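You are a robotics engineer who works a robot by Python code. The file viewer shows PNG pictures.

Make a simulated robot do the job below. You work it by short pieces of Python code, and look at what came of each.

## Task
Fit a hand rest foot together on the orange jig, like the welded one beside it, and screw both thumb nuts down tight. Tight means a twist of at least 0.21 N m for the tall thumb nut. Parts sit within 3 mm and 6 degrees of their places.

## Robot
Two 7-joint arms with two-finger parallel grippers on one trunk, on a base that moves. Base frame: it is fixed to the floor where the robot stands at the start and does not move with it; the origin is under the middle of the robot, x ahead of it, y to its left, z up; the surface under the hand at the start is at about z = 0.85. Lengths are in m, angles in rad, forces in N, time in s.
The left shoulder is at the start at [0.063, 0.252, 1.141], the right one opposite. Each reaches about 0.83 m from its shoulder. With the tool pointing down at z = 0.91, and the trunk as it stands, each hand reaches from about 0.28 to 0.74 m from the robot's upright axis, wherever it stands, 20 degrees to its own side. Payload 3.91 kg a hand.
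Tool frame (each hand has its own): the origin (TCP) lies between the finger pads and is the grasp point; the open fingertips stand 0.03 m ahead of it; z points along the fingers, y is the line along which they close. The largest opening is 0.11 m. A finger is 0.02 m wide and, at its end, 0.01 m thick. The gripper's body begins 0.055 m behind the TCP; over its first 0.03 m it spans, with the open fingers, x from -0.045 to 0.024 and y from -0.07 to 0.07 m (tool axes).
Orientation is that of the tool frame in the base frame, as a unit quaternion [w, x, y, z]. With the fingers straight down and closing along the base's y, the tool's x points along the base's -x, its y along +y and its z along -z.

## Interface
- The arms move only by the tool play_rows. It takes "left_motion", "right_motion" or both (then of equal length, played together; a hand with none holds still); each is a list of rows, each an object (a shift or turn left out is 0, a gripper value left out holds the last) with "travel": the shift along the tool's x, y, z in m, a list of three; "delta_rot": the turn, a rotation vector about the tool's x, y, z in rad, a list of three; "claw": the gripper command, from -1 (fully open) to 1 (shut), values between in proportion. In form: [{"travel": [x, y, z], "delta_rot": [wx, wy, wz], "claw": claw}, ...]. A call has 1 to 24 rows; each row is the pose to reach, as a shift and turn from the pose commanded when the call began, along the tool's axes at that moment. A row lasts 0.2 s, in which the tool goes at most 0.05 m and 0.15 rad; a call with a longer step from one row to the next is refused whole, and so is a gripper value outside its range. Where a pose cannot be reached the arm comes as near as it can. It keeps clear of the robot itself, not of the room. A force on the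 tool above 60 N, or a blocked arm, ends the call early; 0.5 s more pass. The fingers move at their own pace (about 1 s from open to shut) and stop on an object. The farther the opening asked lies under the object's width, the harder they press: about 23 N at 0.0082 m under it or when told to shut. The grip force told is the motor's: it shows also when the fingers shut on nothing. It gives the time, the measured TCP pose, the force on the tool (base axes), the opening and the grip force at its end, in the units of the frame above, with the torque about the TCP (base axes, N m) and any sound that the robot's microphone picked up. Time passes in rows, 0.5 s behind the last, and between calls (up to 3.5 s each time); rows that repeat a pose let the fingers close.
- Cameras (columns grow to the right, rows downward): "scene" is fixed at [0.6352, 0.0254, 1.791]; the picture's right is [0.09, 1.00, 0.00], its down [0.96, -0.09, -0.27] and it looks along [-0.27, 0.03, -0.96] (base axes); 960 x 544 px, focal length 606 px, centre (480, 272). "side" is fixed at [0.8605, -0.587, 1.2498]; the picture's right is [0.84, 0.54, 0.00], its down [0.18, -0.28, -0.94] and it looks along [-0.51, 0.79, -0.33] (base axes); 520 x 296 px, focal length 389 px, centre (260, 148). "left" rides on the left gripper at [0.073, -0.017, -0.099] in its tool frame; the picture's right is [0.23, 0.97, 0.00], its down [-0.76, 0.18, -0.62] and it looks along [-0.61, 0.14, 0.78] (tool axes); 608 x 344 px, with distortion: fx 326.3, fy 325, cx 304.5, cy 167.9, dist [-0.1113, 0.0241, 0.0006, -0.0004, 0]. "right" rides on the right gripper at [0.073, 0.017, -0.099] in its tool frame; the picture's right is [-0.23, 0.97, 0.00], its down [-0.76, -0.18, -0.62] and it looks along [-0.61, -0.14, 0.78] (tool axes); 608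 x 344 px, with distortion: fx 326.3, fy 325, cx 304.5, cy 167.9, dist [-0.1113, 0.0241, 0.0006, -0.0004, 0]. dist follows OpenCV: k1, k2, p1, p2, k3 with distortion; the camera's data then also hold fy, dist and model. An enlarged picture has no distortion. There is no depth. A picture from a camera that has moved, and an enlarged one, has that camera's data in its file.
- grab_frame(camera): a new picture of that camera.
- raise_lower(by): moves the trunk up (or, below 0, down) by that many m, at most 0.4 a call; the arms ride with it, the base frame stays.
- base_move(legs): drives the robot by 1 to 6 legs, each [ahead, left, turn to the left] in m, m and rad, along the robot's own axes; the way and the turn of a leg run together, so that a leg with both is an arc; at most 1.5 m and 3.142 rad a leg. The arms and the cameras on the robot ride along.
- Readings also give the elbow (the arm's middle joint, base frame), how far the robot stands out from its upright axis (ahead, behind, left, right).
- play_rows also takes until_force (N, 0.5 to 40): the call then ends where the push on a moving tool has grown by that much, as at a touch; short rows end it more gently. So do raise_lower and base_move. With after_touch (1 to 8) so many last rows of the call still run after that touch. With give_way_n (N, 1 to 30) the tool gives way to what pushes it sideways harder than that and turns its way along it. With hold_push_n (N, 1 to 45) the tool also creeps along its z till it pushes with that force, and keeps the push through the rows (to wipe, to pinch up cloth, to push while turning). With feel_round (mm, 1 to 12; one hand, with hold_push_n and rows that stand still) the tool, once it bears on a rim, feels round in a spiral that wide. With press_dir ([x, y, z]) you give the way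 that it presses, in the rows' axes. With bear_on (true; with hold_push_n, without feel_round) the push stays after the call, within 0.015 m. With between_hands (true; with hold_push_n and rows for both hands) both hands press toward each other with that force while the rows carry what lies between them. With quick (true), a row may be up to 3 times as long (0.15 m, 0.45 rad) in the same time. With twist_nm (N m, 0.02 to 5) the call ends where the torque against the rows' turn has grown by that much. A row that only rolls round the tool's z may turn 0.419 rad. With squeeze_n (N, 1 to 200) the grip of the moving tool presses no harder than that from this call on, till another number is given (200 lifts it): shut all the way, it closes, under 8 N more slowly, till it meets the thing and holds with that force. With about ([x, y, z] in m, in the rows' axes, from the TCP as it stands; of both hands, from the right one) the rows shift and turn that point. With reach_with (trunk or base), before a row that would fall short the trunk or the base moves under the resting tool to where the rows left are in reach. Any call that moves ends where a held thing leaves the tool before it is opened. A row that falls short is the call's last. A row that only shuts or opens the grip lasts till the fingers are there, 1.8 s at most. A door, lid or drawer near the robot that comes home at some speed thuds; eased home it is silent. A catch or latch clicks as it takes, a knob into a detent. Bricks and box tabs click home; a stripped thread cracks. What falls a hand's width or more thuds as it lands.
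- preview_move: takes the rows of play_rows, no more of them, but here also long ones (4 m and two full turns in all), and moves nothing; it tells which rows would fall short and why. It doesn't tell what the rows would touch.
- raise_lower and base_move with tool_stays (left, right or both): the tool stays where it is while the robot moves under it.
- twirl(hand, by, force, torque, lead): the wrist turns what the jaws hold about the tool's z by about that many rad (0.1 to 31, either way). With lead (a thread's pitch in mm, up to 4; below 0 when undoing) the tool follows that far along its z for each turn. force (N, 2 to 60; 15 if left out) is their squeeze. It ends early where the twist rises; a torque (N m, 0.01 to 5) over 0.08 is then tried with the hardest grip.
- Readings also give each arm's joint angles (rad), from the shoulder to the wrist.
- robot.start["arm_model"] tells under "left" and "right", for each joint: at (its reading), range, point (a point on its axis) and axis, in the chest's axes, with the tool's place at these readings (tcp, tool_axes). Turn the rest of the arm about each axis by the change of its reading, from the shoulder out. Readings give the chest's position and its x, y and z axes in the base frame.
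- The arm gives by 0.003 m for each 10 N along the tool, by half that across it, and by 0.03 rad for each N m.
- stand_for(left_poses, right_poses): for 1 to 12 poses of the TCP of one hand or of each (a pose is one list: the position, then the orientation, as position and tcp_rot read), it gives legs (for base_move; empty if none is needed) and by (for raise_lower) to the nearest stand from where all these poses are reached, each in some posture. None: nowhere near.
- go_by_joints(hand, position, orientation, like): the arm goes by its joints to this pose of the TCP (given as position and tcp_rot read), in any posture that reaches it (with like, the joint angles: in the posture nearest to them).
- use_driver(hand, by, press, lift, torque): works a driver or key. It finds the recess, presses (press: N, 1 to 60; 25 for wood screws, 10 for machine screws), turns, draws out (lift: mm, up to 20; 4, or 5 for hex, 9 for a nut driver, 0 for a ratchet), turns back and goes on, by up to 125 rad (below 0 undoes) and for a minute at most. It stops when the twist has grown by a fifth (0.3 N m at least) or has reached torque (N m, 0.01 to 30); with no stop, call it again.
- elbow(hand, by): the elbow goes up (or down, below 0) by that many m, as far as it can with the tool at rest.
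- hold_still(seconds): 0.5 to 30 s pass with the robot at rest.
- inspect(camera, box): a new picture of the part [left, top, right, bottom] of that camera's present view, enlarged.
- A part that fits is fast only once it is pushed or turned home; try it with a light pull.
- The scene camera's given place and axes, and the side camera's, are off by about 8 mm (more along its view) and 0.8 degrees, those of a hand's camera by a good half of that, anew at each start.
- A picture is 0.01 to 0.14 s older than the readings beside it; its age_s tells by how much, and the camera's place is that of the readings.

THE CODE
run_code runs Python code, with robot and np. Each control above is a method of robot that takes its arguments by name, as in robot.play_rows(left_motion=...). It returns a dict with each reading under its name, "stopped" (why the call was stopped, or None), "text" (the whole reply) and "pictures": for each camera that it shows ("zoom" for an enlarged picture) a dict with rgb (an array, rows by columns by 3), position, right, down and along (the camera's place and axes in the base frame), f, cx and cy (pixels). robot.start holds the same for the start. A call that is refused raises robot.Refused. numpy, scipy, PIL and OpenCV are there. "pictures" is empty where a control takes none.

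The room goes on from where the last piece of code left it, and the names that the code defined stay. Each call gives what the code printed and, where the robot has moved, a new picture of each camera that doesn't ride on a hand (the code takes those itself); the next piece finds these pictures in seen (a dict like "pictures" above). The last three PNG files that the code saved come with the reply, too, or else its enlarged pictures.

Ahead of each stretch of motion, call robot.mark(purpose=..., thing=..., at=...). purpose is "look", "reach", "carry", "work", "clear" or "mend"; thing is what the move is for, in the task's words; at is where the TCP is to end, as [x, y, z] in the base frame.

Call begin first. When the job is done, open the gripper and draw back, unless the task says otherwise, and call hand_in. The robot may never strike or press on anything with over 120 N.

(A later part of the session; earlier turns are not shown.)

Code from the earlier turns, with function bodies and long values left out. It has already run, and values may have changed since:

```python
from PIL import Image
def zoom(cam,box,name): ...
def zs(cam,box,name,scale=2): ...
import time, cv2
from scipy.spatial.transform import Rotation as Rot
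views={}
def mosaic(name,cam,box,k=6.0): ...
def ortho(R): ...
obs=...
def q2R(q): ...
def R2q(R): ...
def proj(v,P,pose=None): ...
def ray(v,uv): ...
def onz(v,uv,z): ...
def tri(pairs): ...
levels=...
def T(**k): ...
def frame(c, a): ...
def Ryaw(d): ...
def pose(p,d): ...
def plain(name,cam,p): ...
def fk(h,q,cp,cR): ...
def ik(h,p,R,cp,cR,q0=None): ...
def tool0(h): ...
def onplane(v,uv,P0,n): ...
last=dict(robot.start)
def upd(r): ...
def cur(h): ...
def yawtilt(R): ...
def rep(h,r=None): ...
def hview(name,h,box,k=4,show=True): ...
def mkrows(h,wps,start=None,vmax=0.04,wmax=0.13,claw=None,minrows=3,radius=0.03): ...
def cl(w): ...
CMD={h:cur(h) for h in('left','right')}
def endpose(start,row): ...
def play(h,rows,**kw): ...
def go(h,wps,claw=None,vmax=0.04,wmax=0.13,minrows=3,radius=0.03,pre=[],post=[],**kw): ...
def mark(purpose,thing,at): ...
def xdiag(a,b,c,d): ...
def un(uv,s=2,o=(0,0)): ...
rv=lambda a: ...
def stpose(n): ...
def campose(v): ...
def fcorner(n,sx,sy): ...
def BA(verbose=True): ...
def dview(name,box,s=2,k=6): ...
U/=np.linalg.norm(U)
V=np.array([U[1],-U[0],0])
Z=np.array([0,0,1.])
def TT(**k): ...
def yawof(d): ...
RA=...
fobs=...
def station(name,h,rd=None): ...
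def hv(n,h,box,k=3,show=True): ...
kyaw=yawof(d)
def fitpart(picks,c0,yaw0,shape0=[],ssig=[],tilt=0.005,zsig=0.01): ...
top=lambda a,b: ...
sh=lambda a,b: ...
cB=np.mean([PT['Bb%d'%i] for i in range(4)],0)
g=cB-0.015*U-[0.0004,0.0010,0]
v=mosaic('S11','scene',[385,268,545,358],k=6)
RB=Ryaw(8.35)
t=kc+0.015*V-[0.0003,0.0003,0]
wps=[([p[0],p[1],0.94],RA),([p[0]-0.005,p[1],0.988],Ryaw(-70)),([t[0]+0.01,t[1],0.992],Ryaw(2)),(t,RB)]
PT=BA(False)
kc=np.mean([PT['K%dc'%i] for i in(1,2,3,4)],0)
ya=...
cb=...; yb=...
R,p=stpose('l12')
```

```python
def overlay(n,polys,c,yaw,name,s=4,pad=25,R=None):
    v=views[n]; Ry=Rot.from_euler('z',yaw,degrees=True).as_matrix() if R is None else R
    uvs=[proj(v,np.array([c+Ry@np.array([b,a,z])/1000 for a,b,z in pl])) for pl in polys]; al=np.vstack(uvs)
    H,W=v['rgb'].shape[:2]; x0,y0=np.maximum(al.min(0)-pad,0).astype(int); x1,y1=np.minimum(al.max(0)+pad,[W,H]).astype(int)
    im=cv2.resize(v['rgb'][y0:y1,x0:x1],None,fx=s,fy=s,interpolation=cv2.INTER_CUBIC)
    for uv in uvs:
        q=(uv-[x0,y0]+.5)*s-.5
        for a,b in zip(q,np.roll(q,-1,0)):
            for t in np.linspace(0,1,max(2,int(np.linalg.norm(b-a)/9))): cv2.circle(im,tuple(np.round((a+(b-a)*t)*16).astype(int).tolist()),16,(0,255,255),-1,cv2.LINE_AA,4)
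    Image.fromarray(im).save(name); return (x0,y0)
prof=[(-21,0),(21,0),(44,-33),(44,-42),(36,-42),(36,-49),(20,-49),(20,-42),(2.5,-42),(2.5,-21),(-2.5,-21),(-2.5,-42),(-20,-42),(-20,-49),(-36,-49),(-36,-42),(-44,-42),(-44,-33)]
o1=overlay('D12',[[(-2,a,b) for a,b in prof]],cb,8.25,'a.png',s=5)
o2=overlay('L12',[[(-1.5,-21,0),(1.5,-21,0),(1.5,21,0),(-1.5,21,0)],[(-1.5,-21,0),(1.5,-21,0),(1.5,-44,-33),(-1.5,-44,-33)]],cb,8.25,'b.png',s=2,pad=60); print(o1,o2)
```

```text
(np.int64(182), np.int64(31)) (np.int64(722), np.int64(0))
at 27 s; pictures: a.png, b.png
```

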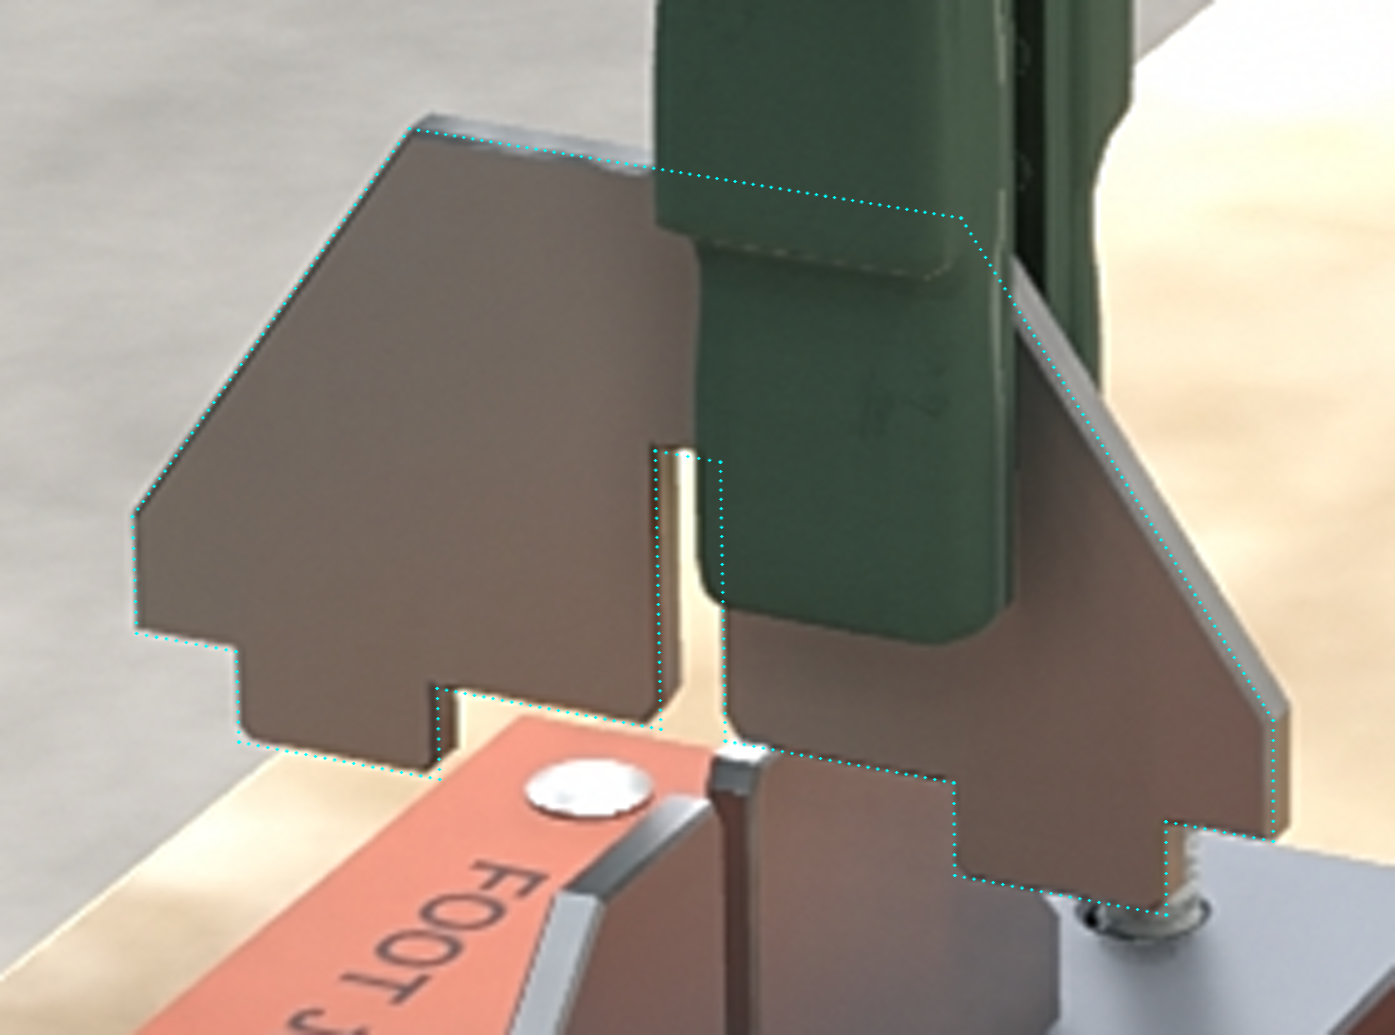

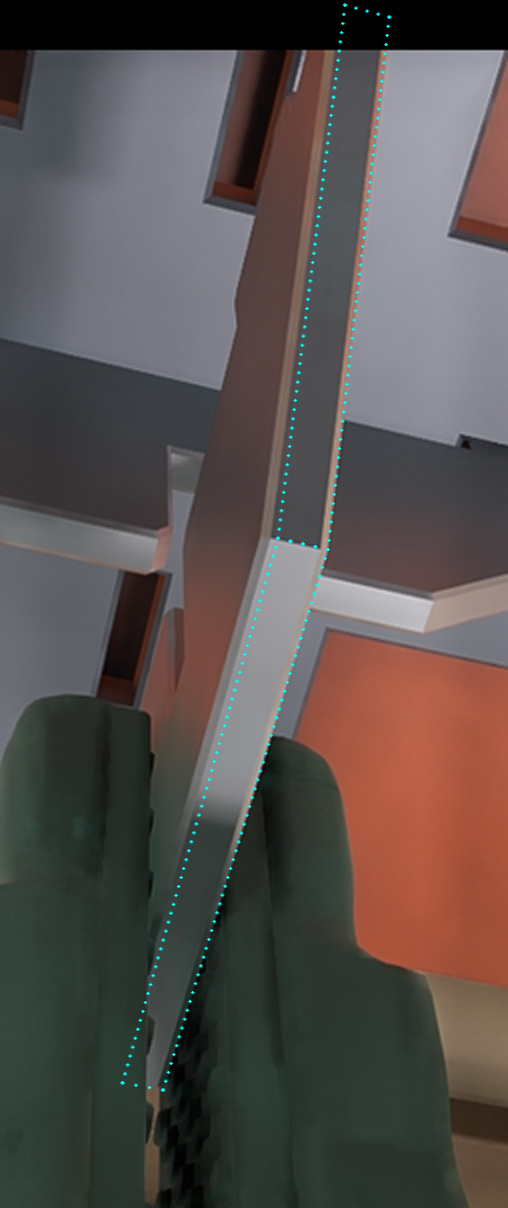

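```python
p=CMD['left'][0]+0.0006*V+0.0001*U
r=go('left',[(p-0.002*Z,RB),(p-0.0478*Z,RB)],until_force=7,radius=0.001,vmax=0.005)
dview('D13',[192,165,300,240]);
```

```text
t 29.5 stop None left [0.4556, 0.0189, 0.9174] (np.float64(8.26), array([-0.01,  0.11])) F [-0.1, 0.7, 3.9] T [0.0, 0.0, 0.03] open 0.0037 22.8 {"left joints allow a turn about the tool's z of": [4.887, -1.047]}
  read-cmd [ 1.  -0.6  2.2] [ 0.11  0.01 -0.09] fk-cmd [ 0.8 -0.3  2.1] [ 0.1  -0.07 -0.17] chest [0.1642, -0.0008, 1.1482]
at 30 s; pictures: scene, side, D13.png
```

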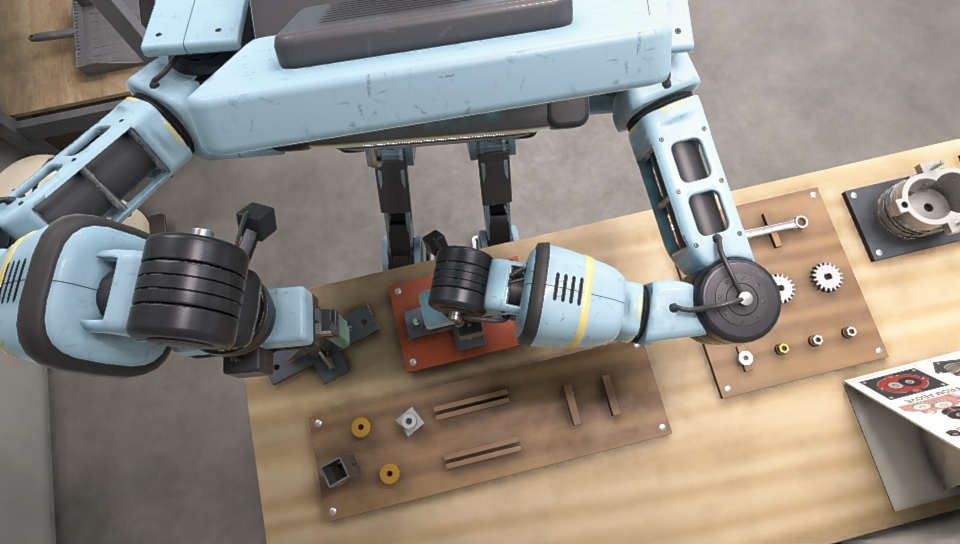

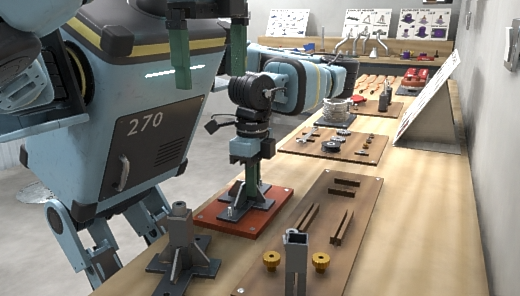

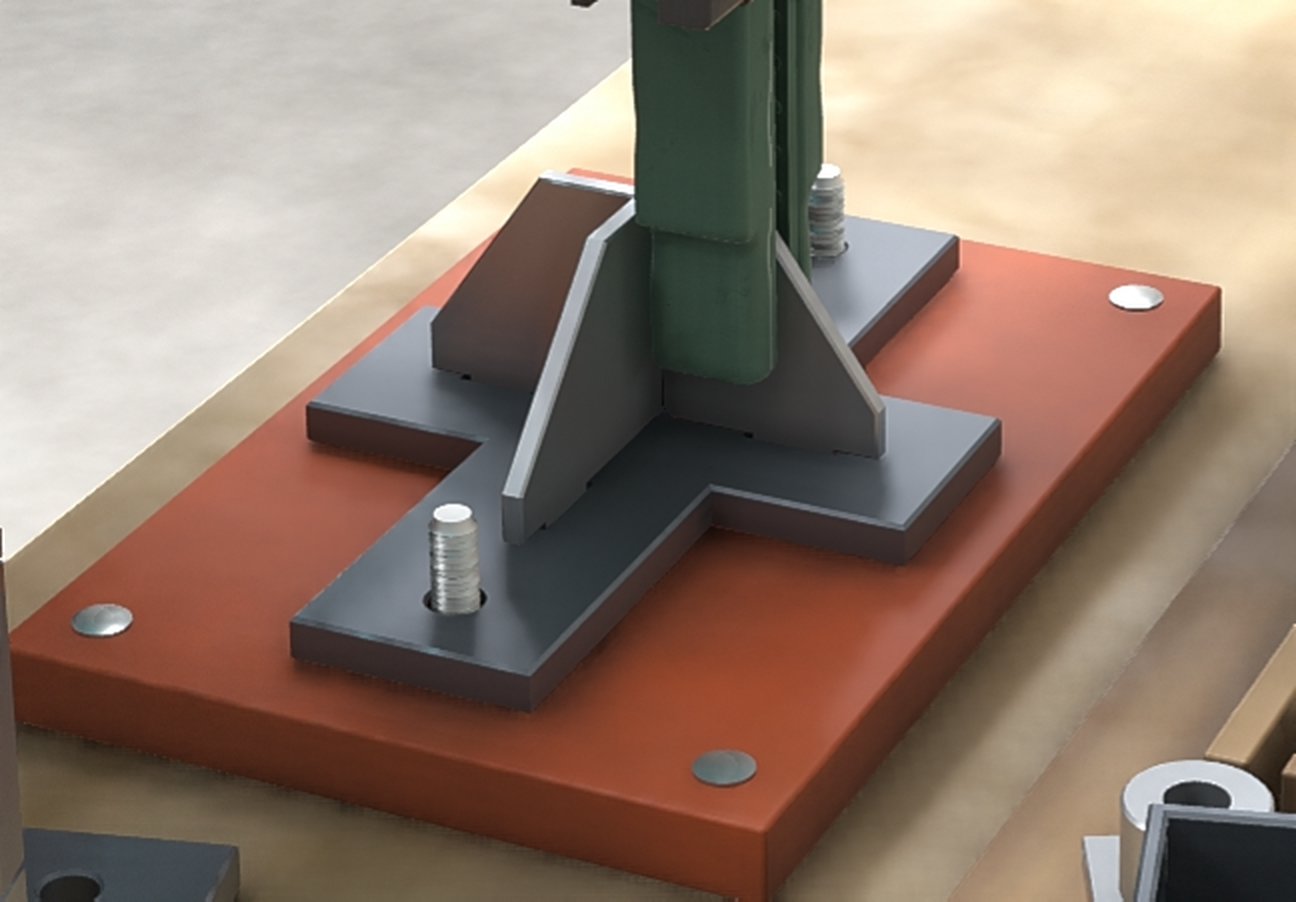

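```python
cU=np.mean([PT['U%d'%i] for i in(1,2,3,4)],0); d2=PT['U3']+PT['U4']-PT['U1']-PT['U2']; yU=yawof(PT['U2']+PT['U3']-PT['U1']-PT['U4']+np.array([-d2[1],d2[0],0])); print(cU,yU)
mark('clear','short rib of the foot',[0.47,0.27,1.02])
r=play('left',[{'claw':cl(0.02)}])
p=CMD['left'][0]
lr=mkrows('left',[([p[0],p[1],0.985],RB),([0.48,0.28,1.02],Ryaw(0))],CMD['left'],radius=0.025)
RU=Ryaw(yU)
rr=mkrows('right',[([cU[0]-0.001,cU[1],0.995],RU)],CMD['right'],claw=cl(0.055),minrows=len(lr))
print(len(lr),len(rr),robot.preview_move(left_motion=lr,right_motion=rr)['text'])
mark('reach','square tube of the foot',[cU[0],cU[1],0.945])
r=play('right',rr,left_motion=lr); CMD['left']=endpose(CMD['left'],lr[-1]); print(r['right_joint angles'],r['right_elbow'])
hv('R14','right',[100,0,540,260],k=3)
dview('D14',[252,205,339,296])
v=mosaic('S14','scene',[385,268,545,358],k=6); Image.fromarray(v['rgb']).resize((v['rgb'].shape[1]*2,v['rgb'].shape[0]*2),Image.LANCZOS).save('S14.png')
```

```text
[ 0.6547 -0.1695  0.9522] 23.7605167665596
t 30.5 stop None left [0.4556, 0.0188, 0.9174] (np.float64(8.26), array([-0.01,  0.11])) F [-0.5, -1.7, 0.3] T [0.04, -0.04, 0.01] open 0.02 0.0 {'left_mean force': [0.14, -0.01, 0.24], 'right_mean force': [0.0, 0.09, -0.1], "left joints allow a turn about the tool's z of": [4.887, -1.047]}
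  read-cmd [ 1.  -0.7  2.2] [ 0.11  0.01 -0.09] fk-cmd [ 0.7 -1.3  2.5] [-0.02 -0.09 -0.15] chest [0.1644, -0.0008, 1.1481]
10 10 every row is in reach
t 33.0 stop None right [0.6557, -0.1711, 0.9955] (np.float64(23.65), array([-0.15, -0.38])) F [-0.7, 0.0, 0.2] T [0.0, -0.01, 0.01] open 0.0548 0.0 {"left joints allow a turn about the tool's z of": [4.189, -1.745], "right joints allow a turn about the tool's z of": [5.585, -0.349]}
  read-cmd [ 2.  -1.6  0.5] [-0.38  0.15 -0.11] fk-cmd [ 1.7 -0.6 -0.2] [-0.26  0.14 -0.07] chest [0.1642, 0.0001, 1.149]
[2.147, 0.604, -1.599, 1.63, -1.475, 1.607, -2.529] [0.4733, -0.4176, 1.1711]
R14 (797, 1360, 3) cam in tool [ 0.0742  0.018  -0.0976] [ 0.1098  0.213  -0.0043]
at 33 s; pictures: scene, side, R14.png, D14.png, S14.png
```

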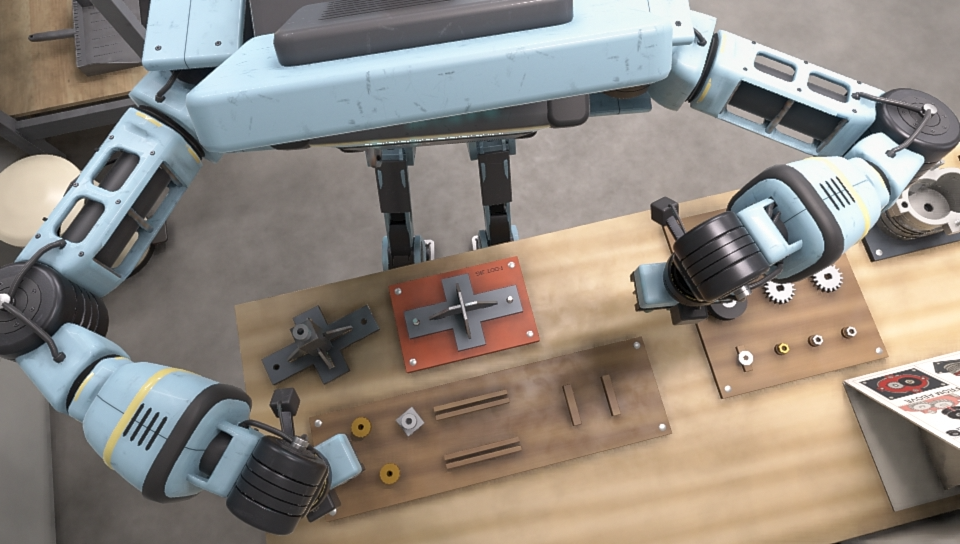

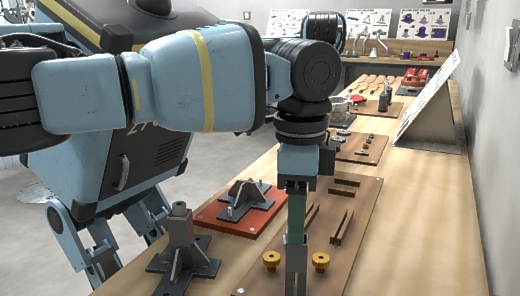

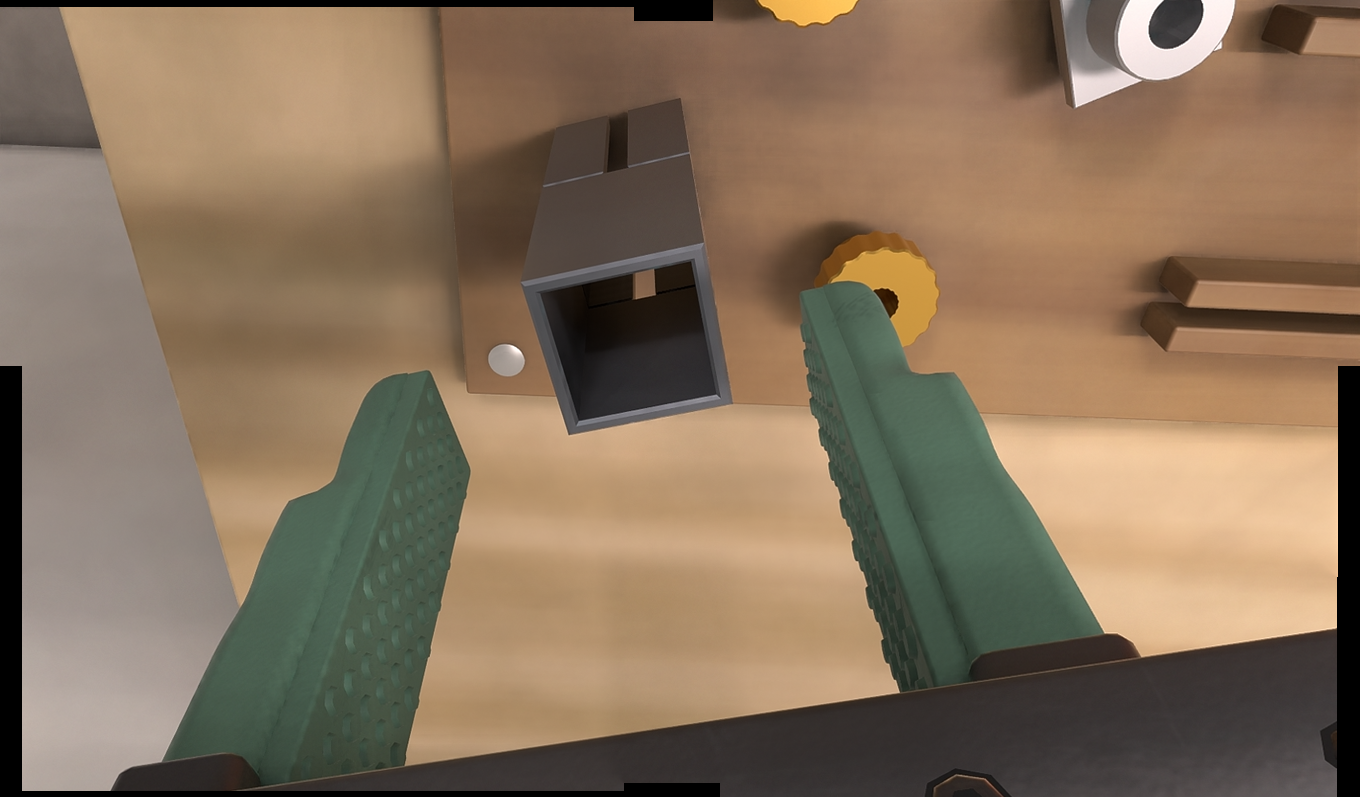

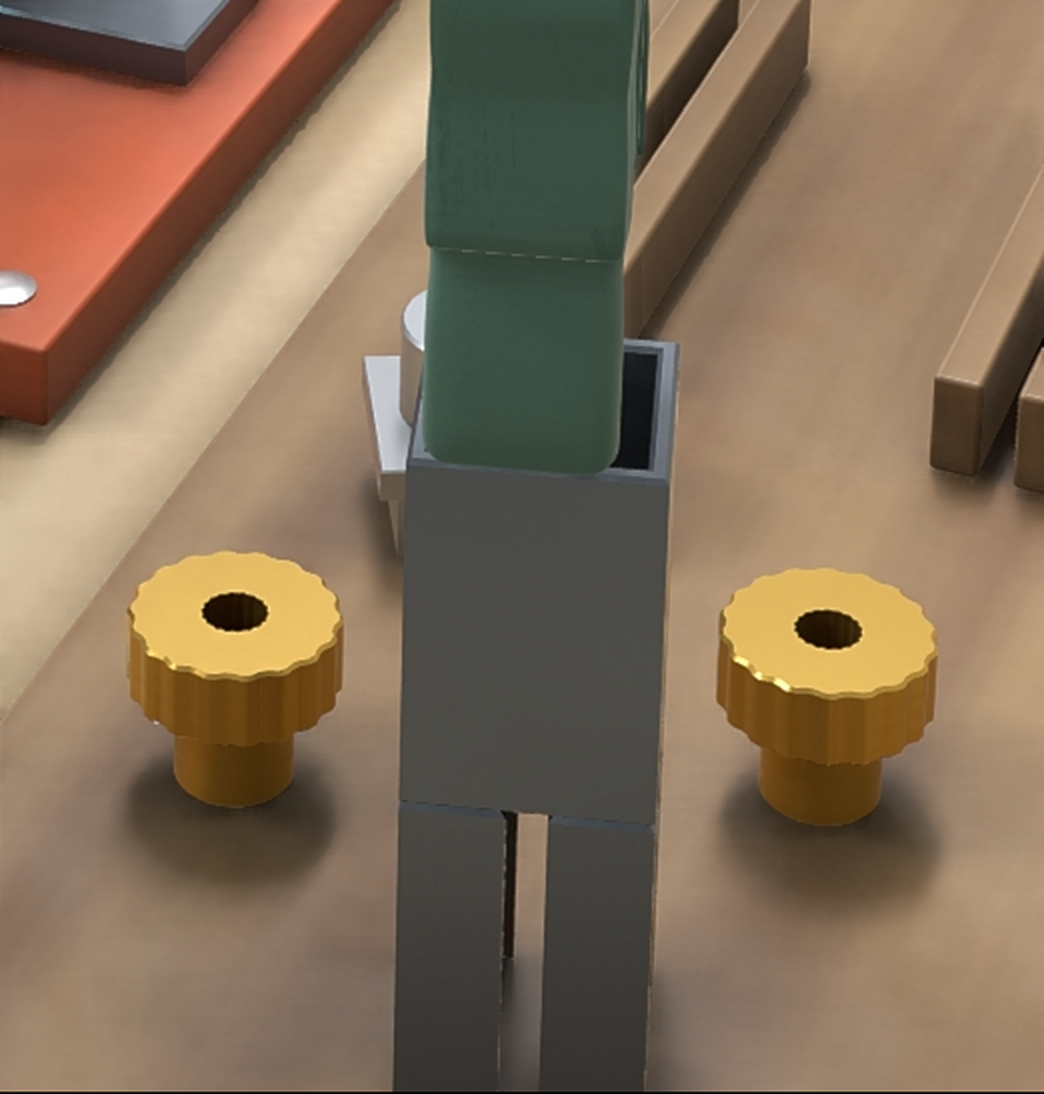

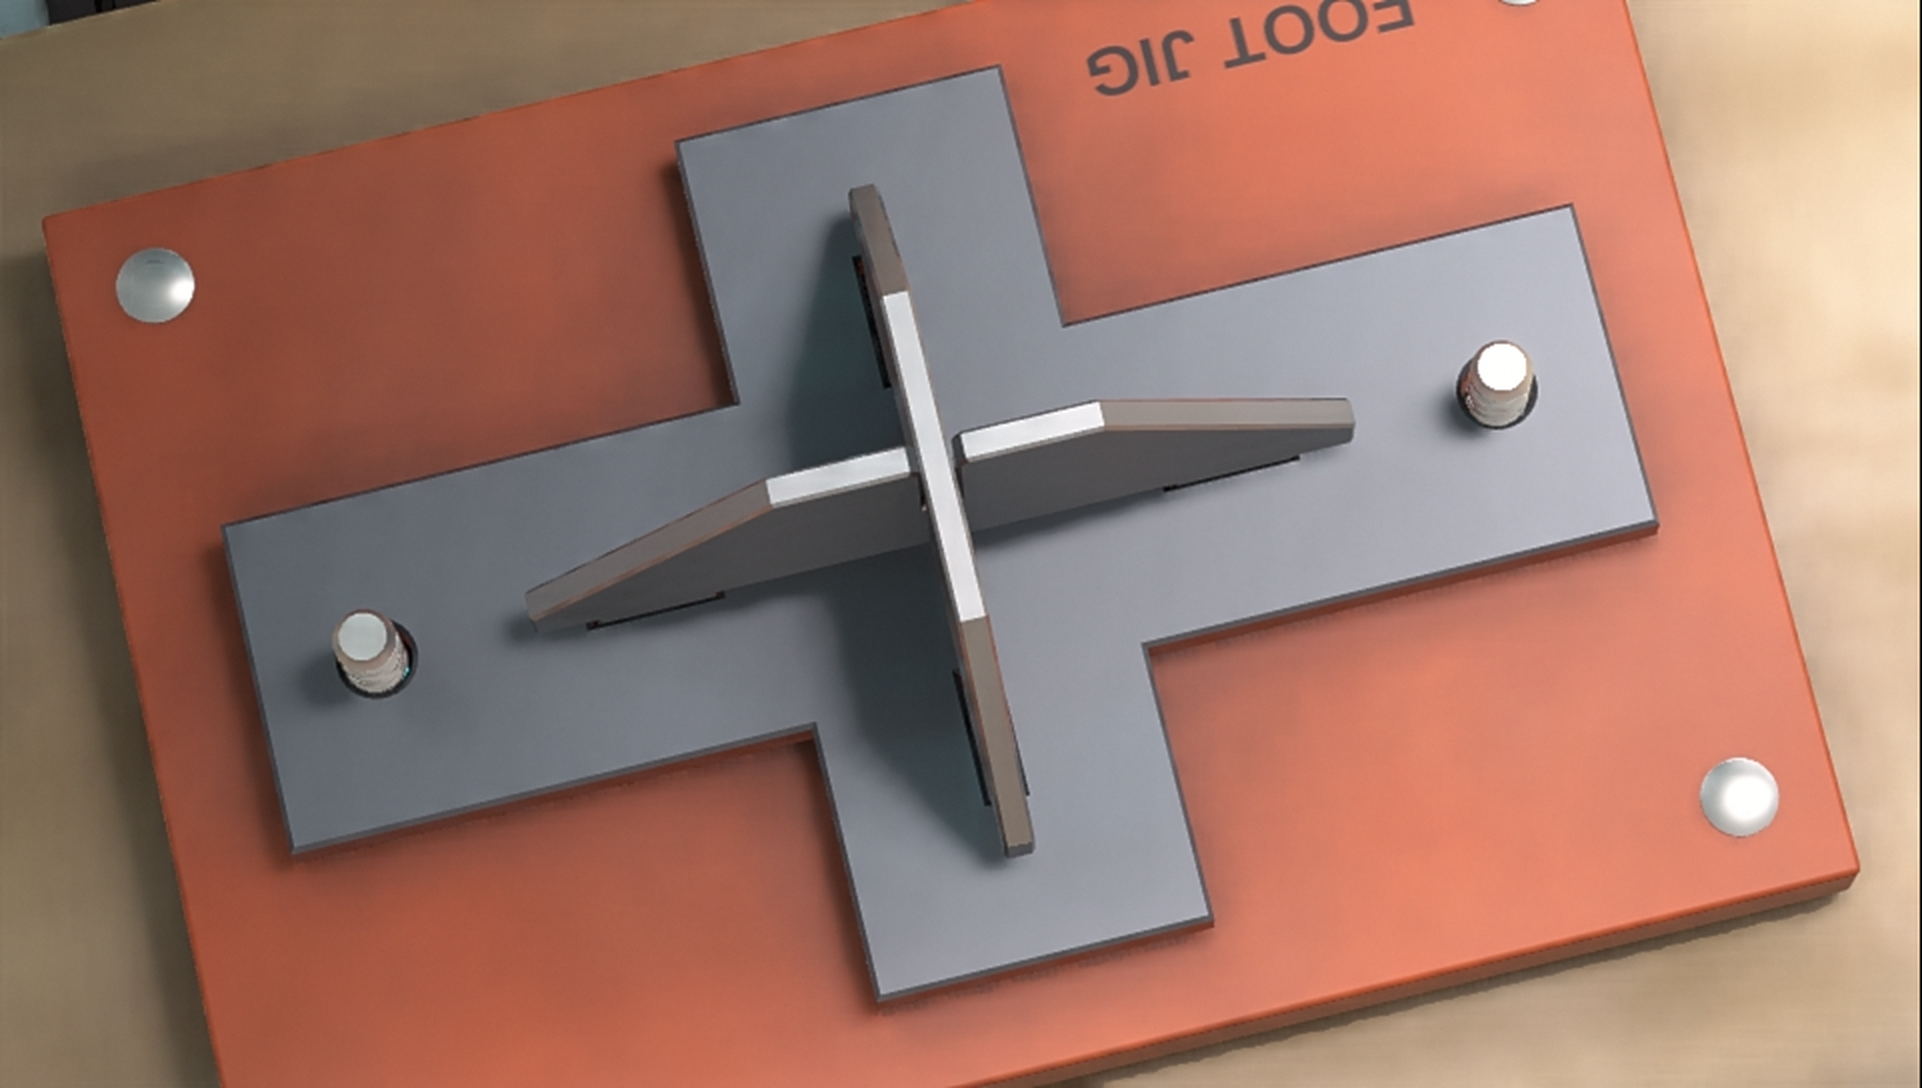

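```python
obs['S0']['B4']=(413,1333.5); levels[2].append('B4')
obs['R14']=dict(U1=(521.5,283),U2=(704,244),U3=(732.5,403),U4=(569,435),B4=(506.3,360),C=(1176,21.5))
fobs+=[('R14','r14',1,-1,(430,370)),('R14','r14',-1,-1,(471,471)),('R14','r14',1,1,(801,292))]
PT=BA(False)
cU=np.mean([PT['U%d'%i] for i in(1,2,3,4)],0); R,p=stpose('r14'); print(cU,p,CMD['right'][0],[R.T@(PT['U%d'%i]-p) for i in(1,2,3,4)])
kc=np.mean([PT['K%dc'%i] for i in(1,2,3,4)],0); FK=frame(kc,Rot.from_euler('z',kyaw,degrees=True).apply([0,1,0]))
print([FK(onz(views['S14'],un(uv),kc[2]+0.0418)).tolist() for uv in[(766,480),(772,504),(1099,402),(1105,426),(882,294),(906,290),(984,615),(959,621)]])
```

```text
S0 {'A1': [-0.1, -1.2]} 0.32
D0 {'U2': [0.5, -1.1], 'Bb3': [-1.5, -0.0]} 0.39
L0 {'K3': [0.1, 1.1], 'Bb2': [-1.1, -0.6]} 0.52
R0 {} 0.36
L1 {'A1': [-1.3, 0.4], 'A2': [-0.7, -1.2], 'A3': [1.1, 0.1]} 0.59
R1 {} 0.23
L2 {'K3': [-0.5, -1.2]} 0.54
L5 {} 0.14
D5 {} 0.19
L7 {'A1': [1.1, -0.7], 'A0': [-1.0, -0.5]} 0.55
S7 {} 0.26
D7j {} 0.23
L9 {} 0.46
L12 {} 0.23
R14 {} 0.31
  f L0f l0 1 1 [-1.5 -0.5]
  f L0f l0 -1 1 [-0.5 -1.8]
  f R0 r0 -1 1 [0.2 1.9]
  f D0f l0 1 1 [ 0.9 -2.1]
  f D0f l0 -1 1 [-1.9 -0.2]
  f D2 l2 -1 1 [2.1 0.9]
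  f D7 l7 -1 1 [-0.2 -2. ]
  f R14 r14 1 1 [-1.5  0. ]
scene [-0.005   0.0027 -0.0003 -0.0032 -0.0011 -0.0003] [0.0015 0.0012 0.0009 0.0011 0.0014 0.0018]
side [-0.      0.0044  0.0063 -0.0007 -0.0013 -0.0097] [0.0006 0.0009 0.0008 0.0007 0.0017 0.0009]
left [ 0.0054 -0.002  -0.0013  0.0003 -0.0023 -0.0009] [0.0013 0.0011 0.0008 0.0002 0.0011 0.0014]
right [ 0.0039  0.0021 -0.0017  0.0004  0.0004  0.0035] [0.0015 0.0014 0.001  0.0002 0.0011 0.0014]
FP [0.0097 0.0009 0.0276] [0.0001 0.0001 0.0017]
l0 [ 0.0005  0.0014  0.0015  0.0003  0.0002 -0.0006] [0.4844 0.2116 1.0999] (np.float64(-0.03), array([-0.19, -0.2 ]))
r0 [-0.0013  0.0003 -0.0003 -0.0001 -0.0003 -0.0002] [ 0.3974 -0.1685  1.1863] (np.float64(-0.02), array([0.1 , 0.04]))
l1 [ 0.0009  0.0013  0.0014 -0.0002  0.     -0.0002] [0.6024 0.2113 1.0999] (np.float64(-0.03), array([-0.07, -0.18]))
r1 [ 0.0001 -0.0001 -0.0004 -0.0002 -0.0005  0.0005] [ 0.5159 -0.169   1.1859] (np.float64(-0.03), array([0.12, 0.12]))
l2 [ 0.0013 -0.0012 -0.0016 -0.0005 -0.      0.0008] [0.5917 0.2006 0.9348] (np.float64(-37.07), array([-0.15,  0.15]))
l5 [-0.0006  0.0005  0.0009  0.0006  0.     -0.    ] [0.441  0.0166 0.9247] (np.float64(-36.53), array([-0.18,  0.26]))
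l7 [-0.0021  0.0015 -0.0003  0.0005  0.0002  0.0002] [0.6516 0.0286 0.952 ] (np.float64(-81.91), array([-0.17, -0.05]))
l9 [-0.0001 -0.0009  0.0008  0.0004 -0.0004 -0.0001] [0.4399 0.0176 0.9287] (np.float64(-81.8), array([-0.06,  0.02]))
l12 [-0.0006 -0.     -0.0014  0.0001  0.0009 -0.0004] [0.4545 0.0194 0.9626] (np.float64(8.21), array([-0.35,  0.07]))
r14 [ 0.      0.0014  0.0022 -0.0009 -0.0001 -0.0001] [ 0.6546 -0.1706  0.995 ] (np.float64(23.8), array([-0.23, -0.32]))
[ 0.655  -0.1695  0.9521] [ 0.6546 -0.1706  0.995 ] [ 0.6537 -0.1695  0.995 ] [array([ 0.0138, -0.0138,  0.043 ]), array([0.0137, 0.0159, 0.0429]), array([-0.016 ,  0.0159,  0.0427]), array([-0.016 , -0.0139,  0.0427])]
[[-20.7, -1.6, 41.8], [-20.7, 1.6, 41.8], [21.3, -1.4, 41.8], [21.3, 1.7, 41.8], [-1.5, -21.1, 41.8], [1.5, -20.9, 41.8], [1.4, 21.2, 41.8], [-1.8, 21.2, 41.8]]
at 33 s; pictures: none, as the robot has not moved
```

```python
CMD['right']=(stpose('r14')[1],rv(np.radians([-0.2,0.12,0]))@CMD['right'][1])
r=go('right',[([cU[0],cU[1],0.945],RU)],claw=cl(0.046),post=[{},{'claw':1.0}])
RT=Ryaw(8.3)
if 0.027<last['right_opening']<0.031:
    mark('carry','square tube of the foot',[kc[0],kc[1],0.957])
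    wps=[([cU[0],cU[1],1.025],RU),([kc[0],kc[1],1.03],RT),([kc[0],kc[1],1.004],RT)]
    print(robot.preview_move(right_motion=mkrows('right',wps,CMD['right']))['text'])
    r=go('right',wps); print(r['right_joint angles'],r['right_elbow'])
    hv('R15','right',[100,0,540,260],k=3)
    dview('D15',[192,135,300,225]);
    hv('L15','left',[0,0,200,150],k=3)
```

```text
t 34.8 stop None right [0.6553, -0.1703, 0.9454] (np.float64(23.9), array([-0.16,  0.2 ])) F [-0.7, 0.5, -0.8] T [0.01, -0.01, -0.03] open 0.0297 22.9 {'left_mean force': [-0.01, -0.4, 0.35], 'right_mean force': [0.05, 0.12, 0.05], "right joints allow a turn about the tool's z of": [5.585, -0.349]}
  read-cmd [ 0.3 -0.8  0.4] [0.2  0.16 0.14] fk-cmd [0.2 1.2 0.7] [0.15 0.11 0.05] chest [0.1648, 0.0012, 1.149]
every row is in reach
t 37.6 stop None right [0.4401, 0.0192, 1.0036] (np.float64(8.38), array([0.11, 0.12])) F [0.4, 0.1, -1.4] T [0.03, -0.01, 0.0] open 0.0297 22.5 {"right joints allow a turn about the tool's z of": [4.712, -1.571]}
  read-cmd [ 0.5  1.9 -0.4] [ 0.12 -0.11  0.08] fk-cmd [-0.7  0.   1. ] [ 0.06 -0.15 -0.01] chest [0.1643, -0.0007, 1.1475]
[2.265, 0.182, -1.581, 2.08, -1.361, 1.489, -1.398] [0.5061, -0.2816, 1.2117]
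R15 (797, 1360, 3) cam in tool [ 0.0746  0.0164 -0.1003] [-0.1135  0.0256  0.1856]
L15 (443, 612, 3) cam in tool [ 0.0736 -0.0184 -0.0991] [ 0.098  -0.0888  0.02  ]
at 38 s; pictures: scene, side, R15.png, D15.png, L15.png
```

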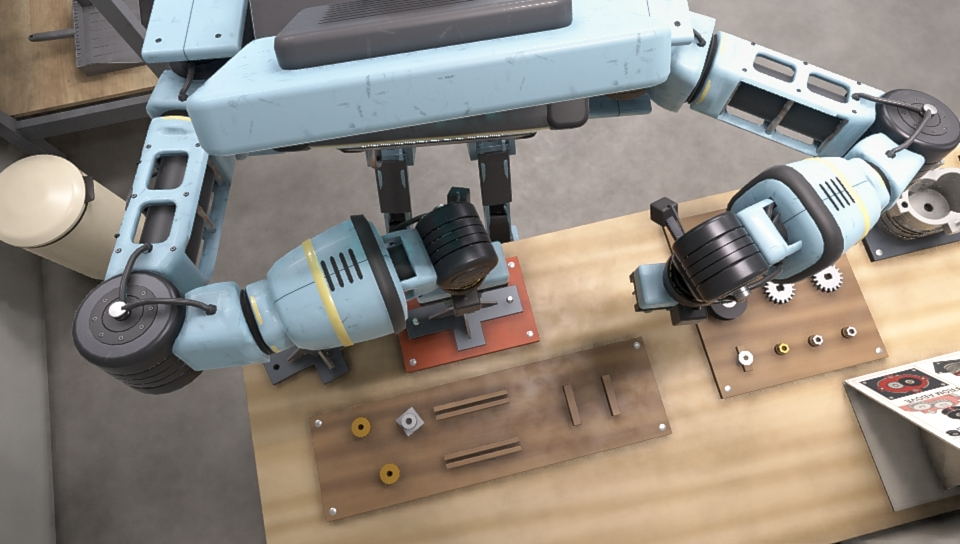

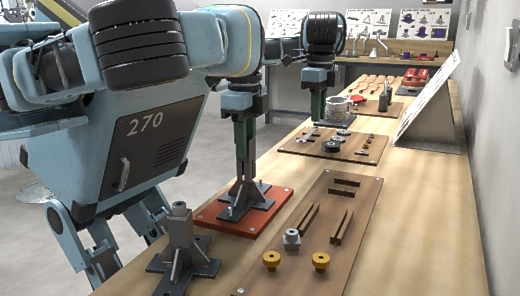

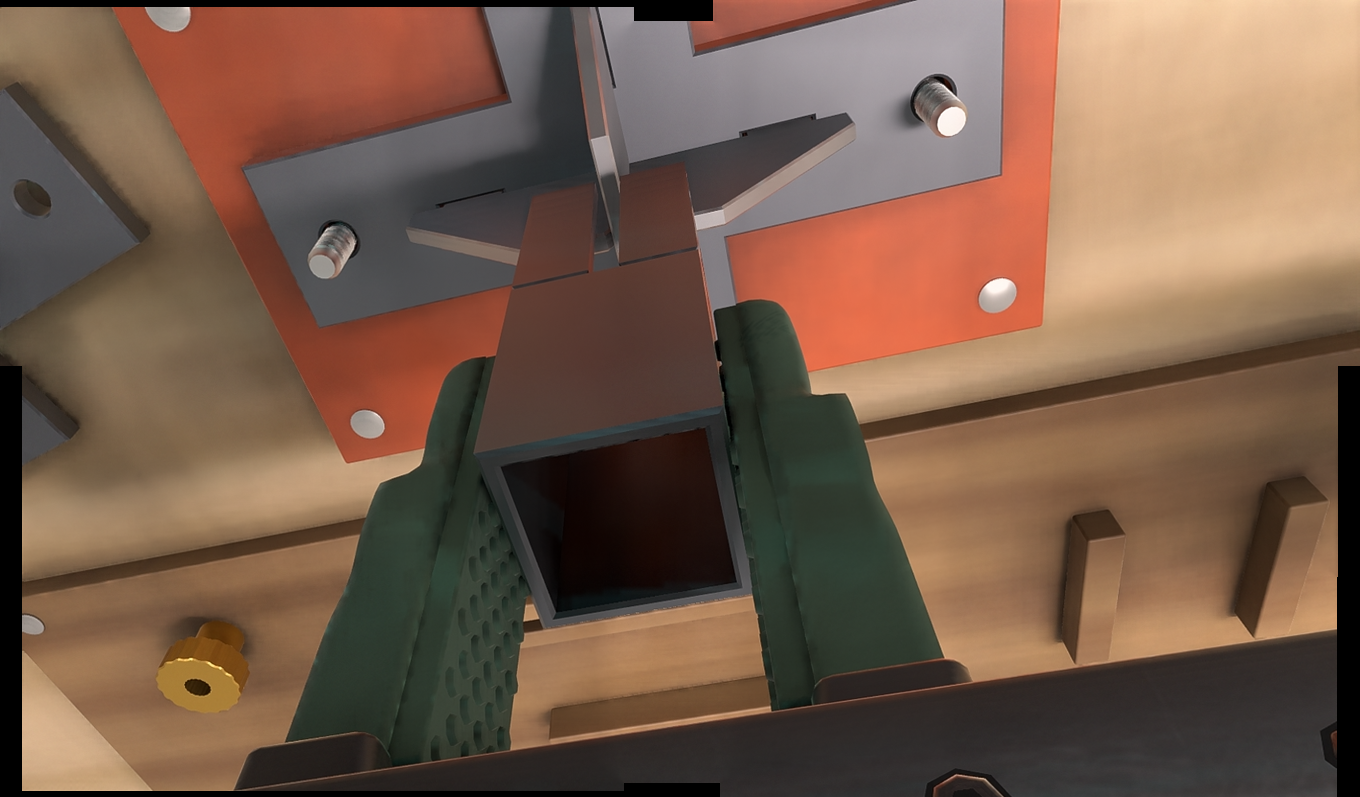

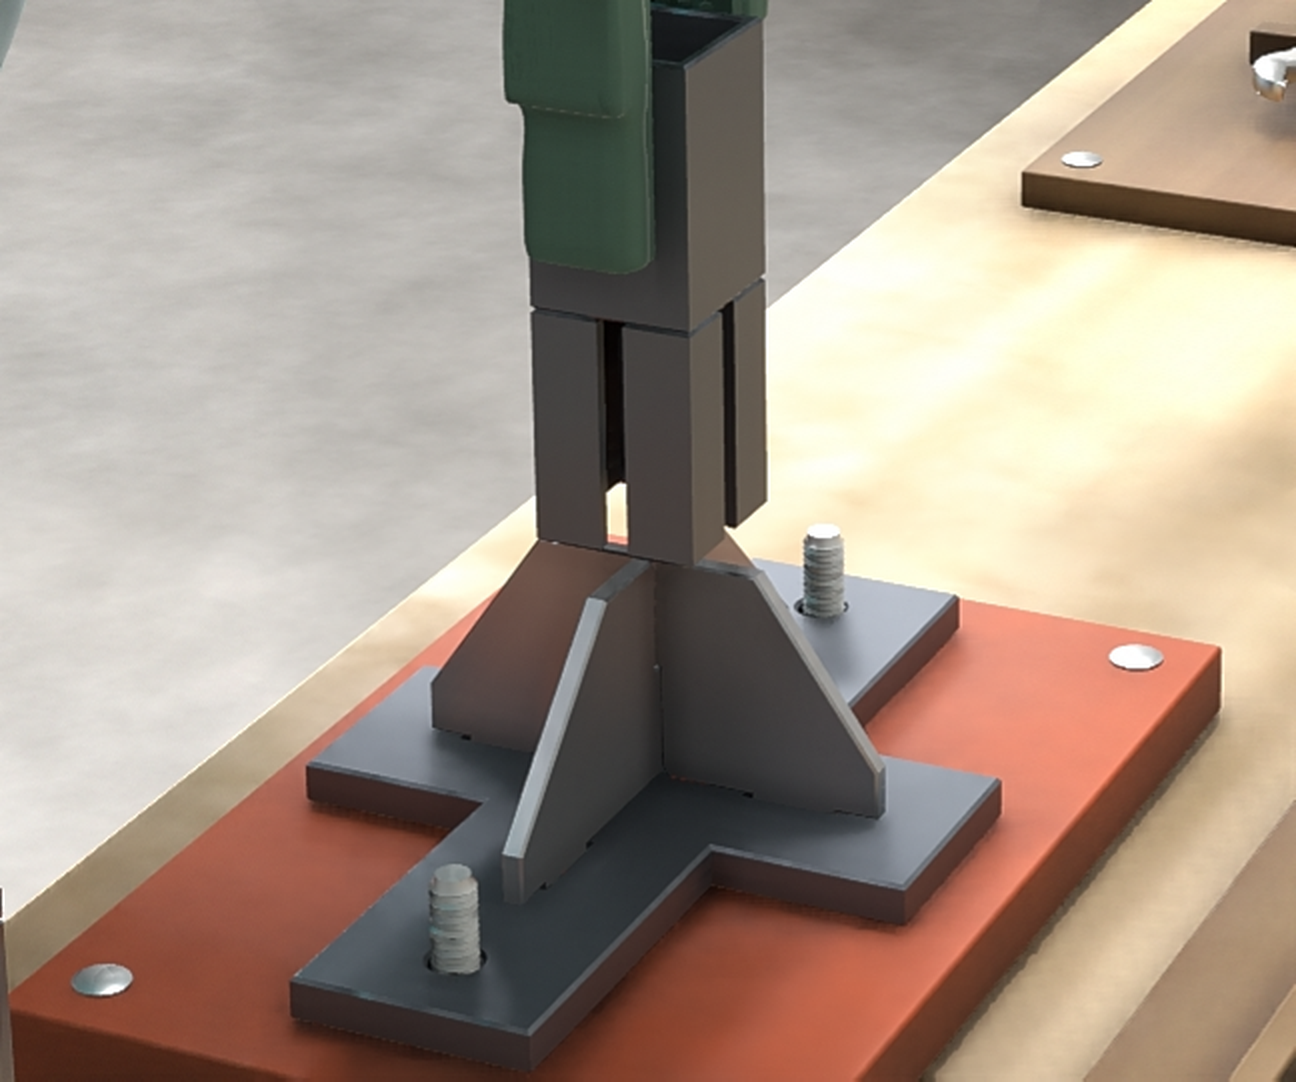

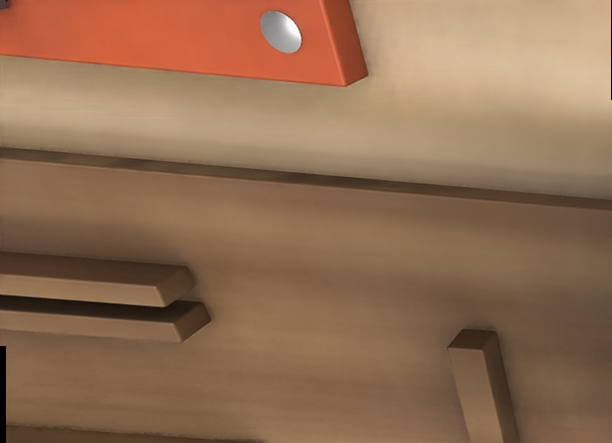

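```python
obs['R15']=dict(J4=(367.5,424),J3=(997.3,295.7),T1=(322,265.5),T2=(951,121.5),N2=(197.5,687),SH2=(31.5,198.5))
import io,contextlib
def qBA():
    global PT,kc
    b=io.StringIO()
    with contextlib.redirect_stdout(b): PT=BA(False)
    L=b.getvalue().split('\n'); n=list(obs)[-1]; print([l for l in L if l.startswith(n+' ') or l.startswith(n.lower()+' ') or l.startswith('right')])
    kc=np.mean([PT['K%dc'%i] for i in(1,2,3,4)],0)
qBA()
w=lambda a,b,z:(lambda s:(a*s[0],b*s[0],z))
ct,yt=fitpart([('R15',(532,197),w(-1,-1,0)),('R15',(685,165),w(1,-1,0)),('R15',(513,288),w(-1,-1,43.5)),('R15',(697,249),w(1,-1,43.5)),('R15',(474,454),w(-1,-1,89.7)),('R15',(723,406),w(1,-1,89.7)),('R15',(752,594),w(1,1,89.7)),('R15',(543,629),w(-1,1,89.7)),
('D15',un((538,539)),w(-1,-1,0)),('D15',un((694,565)),w(-1,1,0)),('D15',un((767,500)),w(1,1,0)),('D15',un((532,308)),w(-1,-1,43.5)),('D15',un((690,333)),w(-1,1,43.5)),('D15',un((765,276)),w(1,1,43.5)),('D15',un((686,68)),w(-1,1,89.7))],kc+0.046*Z,kyaw,[15],[0.2])
R,p=stpose('r15'); print(R.T@(ct-p))
sq=lambda z,a=15:[(-a,-a,z),(a,-a,z),(a,a,z),(-a,a,z)]
sl=[[(-2.5,-15,0),(2.5,-15,0),(2.5,-15,43.5),(-2.5,-15,43.5)],[(-15,-2.5,0),(-15,2.5,0),(-15,2.5,43.5),(-15,-2.5,43.5)],[(-2.5,15,0),(2.5,15,0),(2.5,15,43.5),(-2.5,15,43.5)]]
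c0=np.r_[kc[:2],ct[2]]
overlay('D15',[sq(0),sq(43.5)]+sl[1:],c0,kyaw,'a.png',s=5); overlay('R15',[sq(0),sq(43.5)]+sl[:1],c0,kyaw,'b.png',s=4,pad=45)
```

```text
["R15 {'J4': [-19.7, -25.5], 'J3': [-23.1, 16.5], 'T1': [-4.8, -19.0], 'T2': [-2.5, 21.9], 'N2': [91.2, 56.1], 'SH2': [-13.5, -35.0]} 35.87", 'right [-0.0119  0.0228 -0.0045 -0.0029  0.0018 -0.0019] [0.0014 0.0013 0.0009 0.0002 0.0011 0.0014]', 'r15 [ 0.0005 -0.0431  0.0718 -0.0061 -0.0004  0.003 ] [0.4334 0.0176 1.0074] (np.float64(12.45), array([2.59, 0.22]))']
v,u,z mm [-0.47  0.59 -1.59] [0.09 0.09 0.08] rot deg [ 0.77 -3.18  4.94] [0.07 0.07 0.13] shape [15.57] res [  2.9   1.7   3.1  -1.7  -0.5   5.8   3.7   4.1   0.1   3.   -0.3   3.6   6.7   0.8   1.5   0.1  -5.3  12.3   2.7   6.1  -3.5   2.7 -12.9   8.2  -4.4   1.1
 -10.8  -2.8 -12.4   0.2]
[-0.0038  0.0004  0.0806]
at 38 s; pictures: a.png, b.png
```

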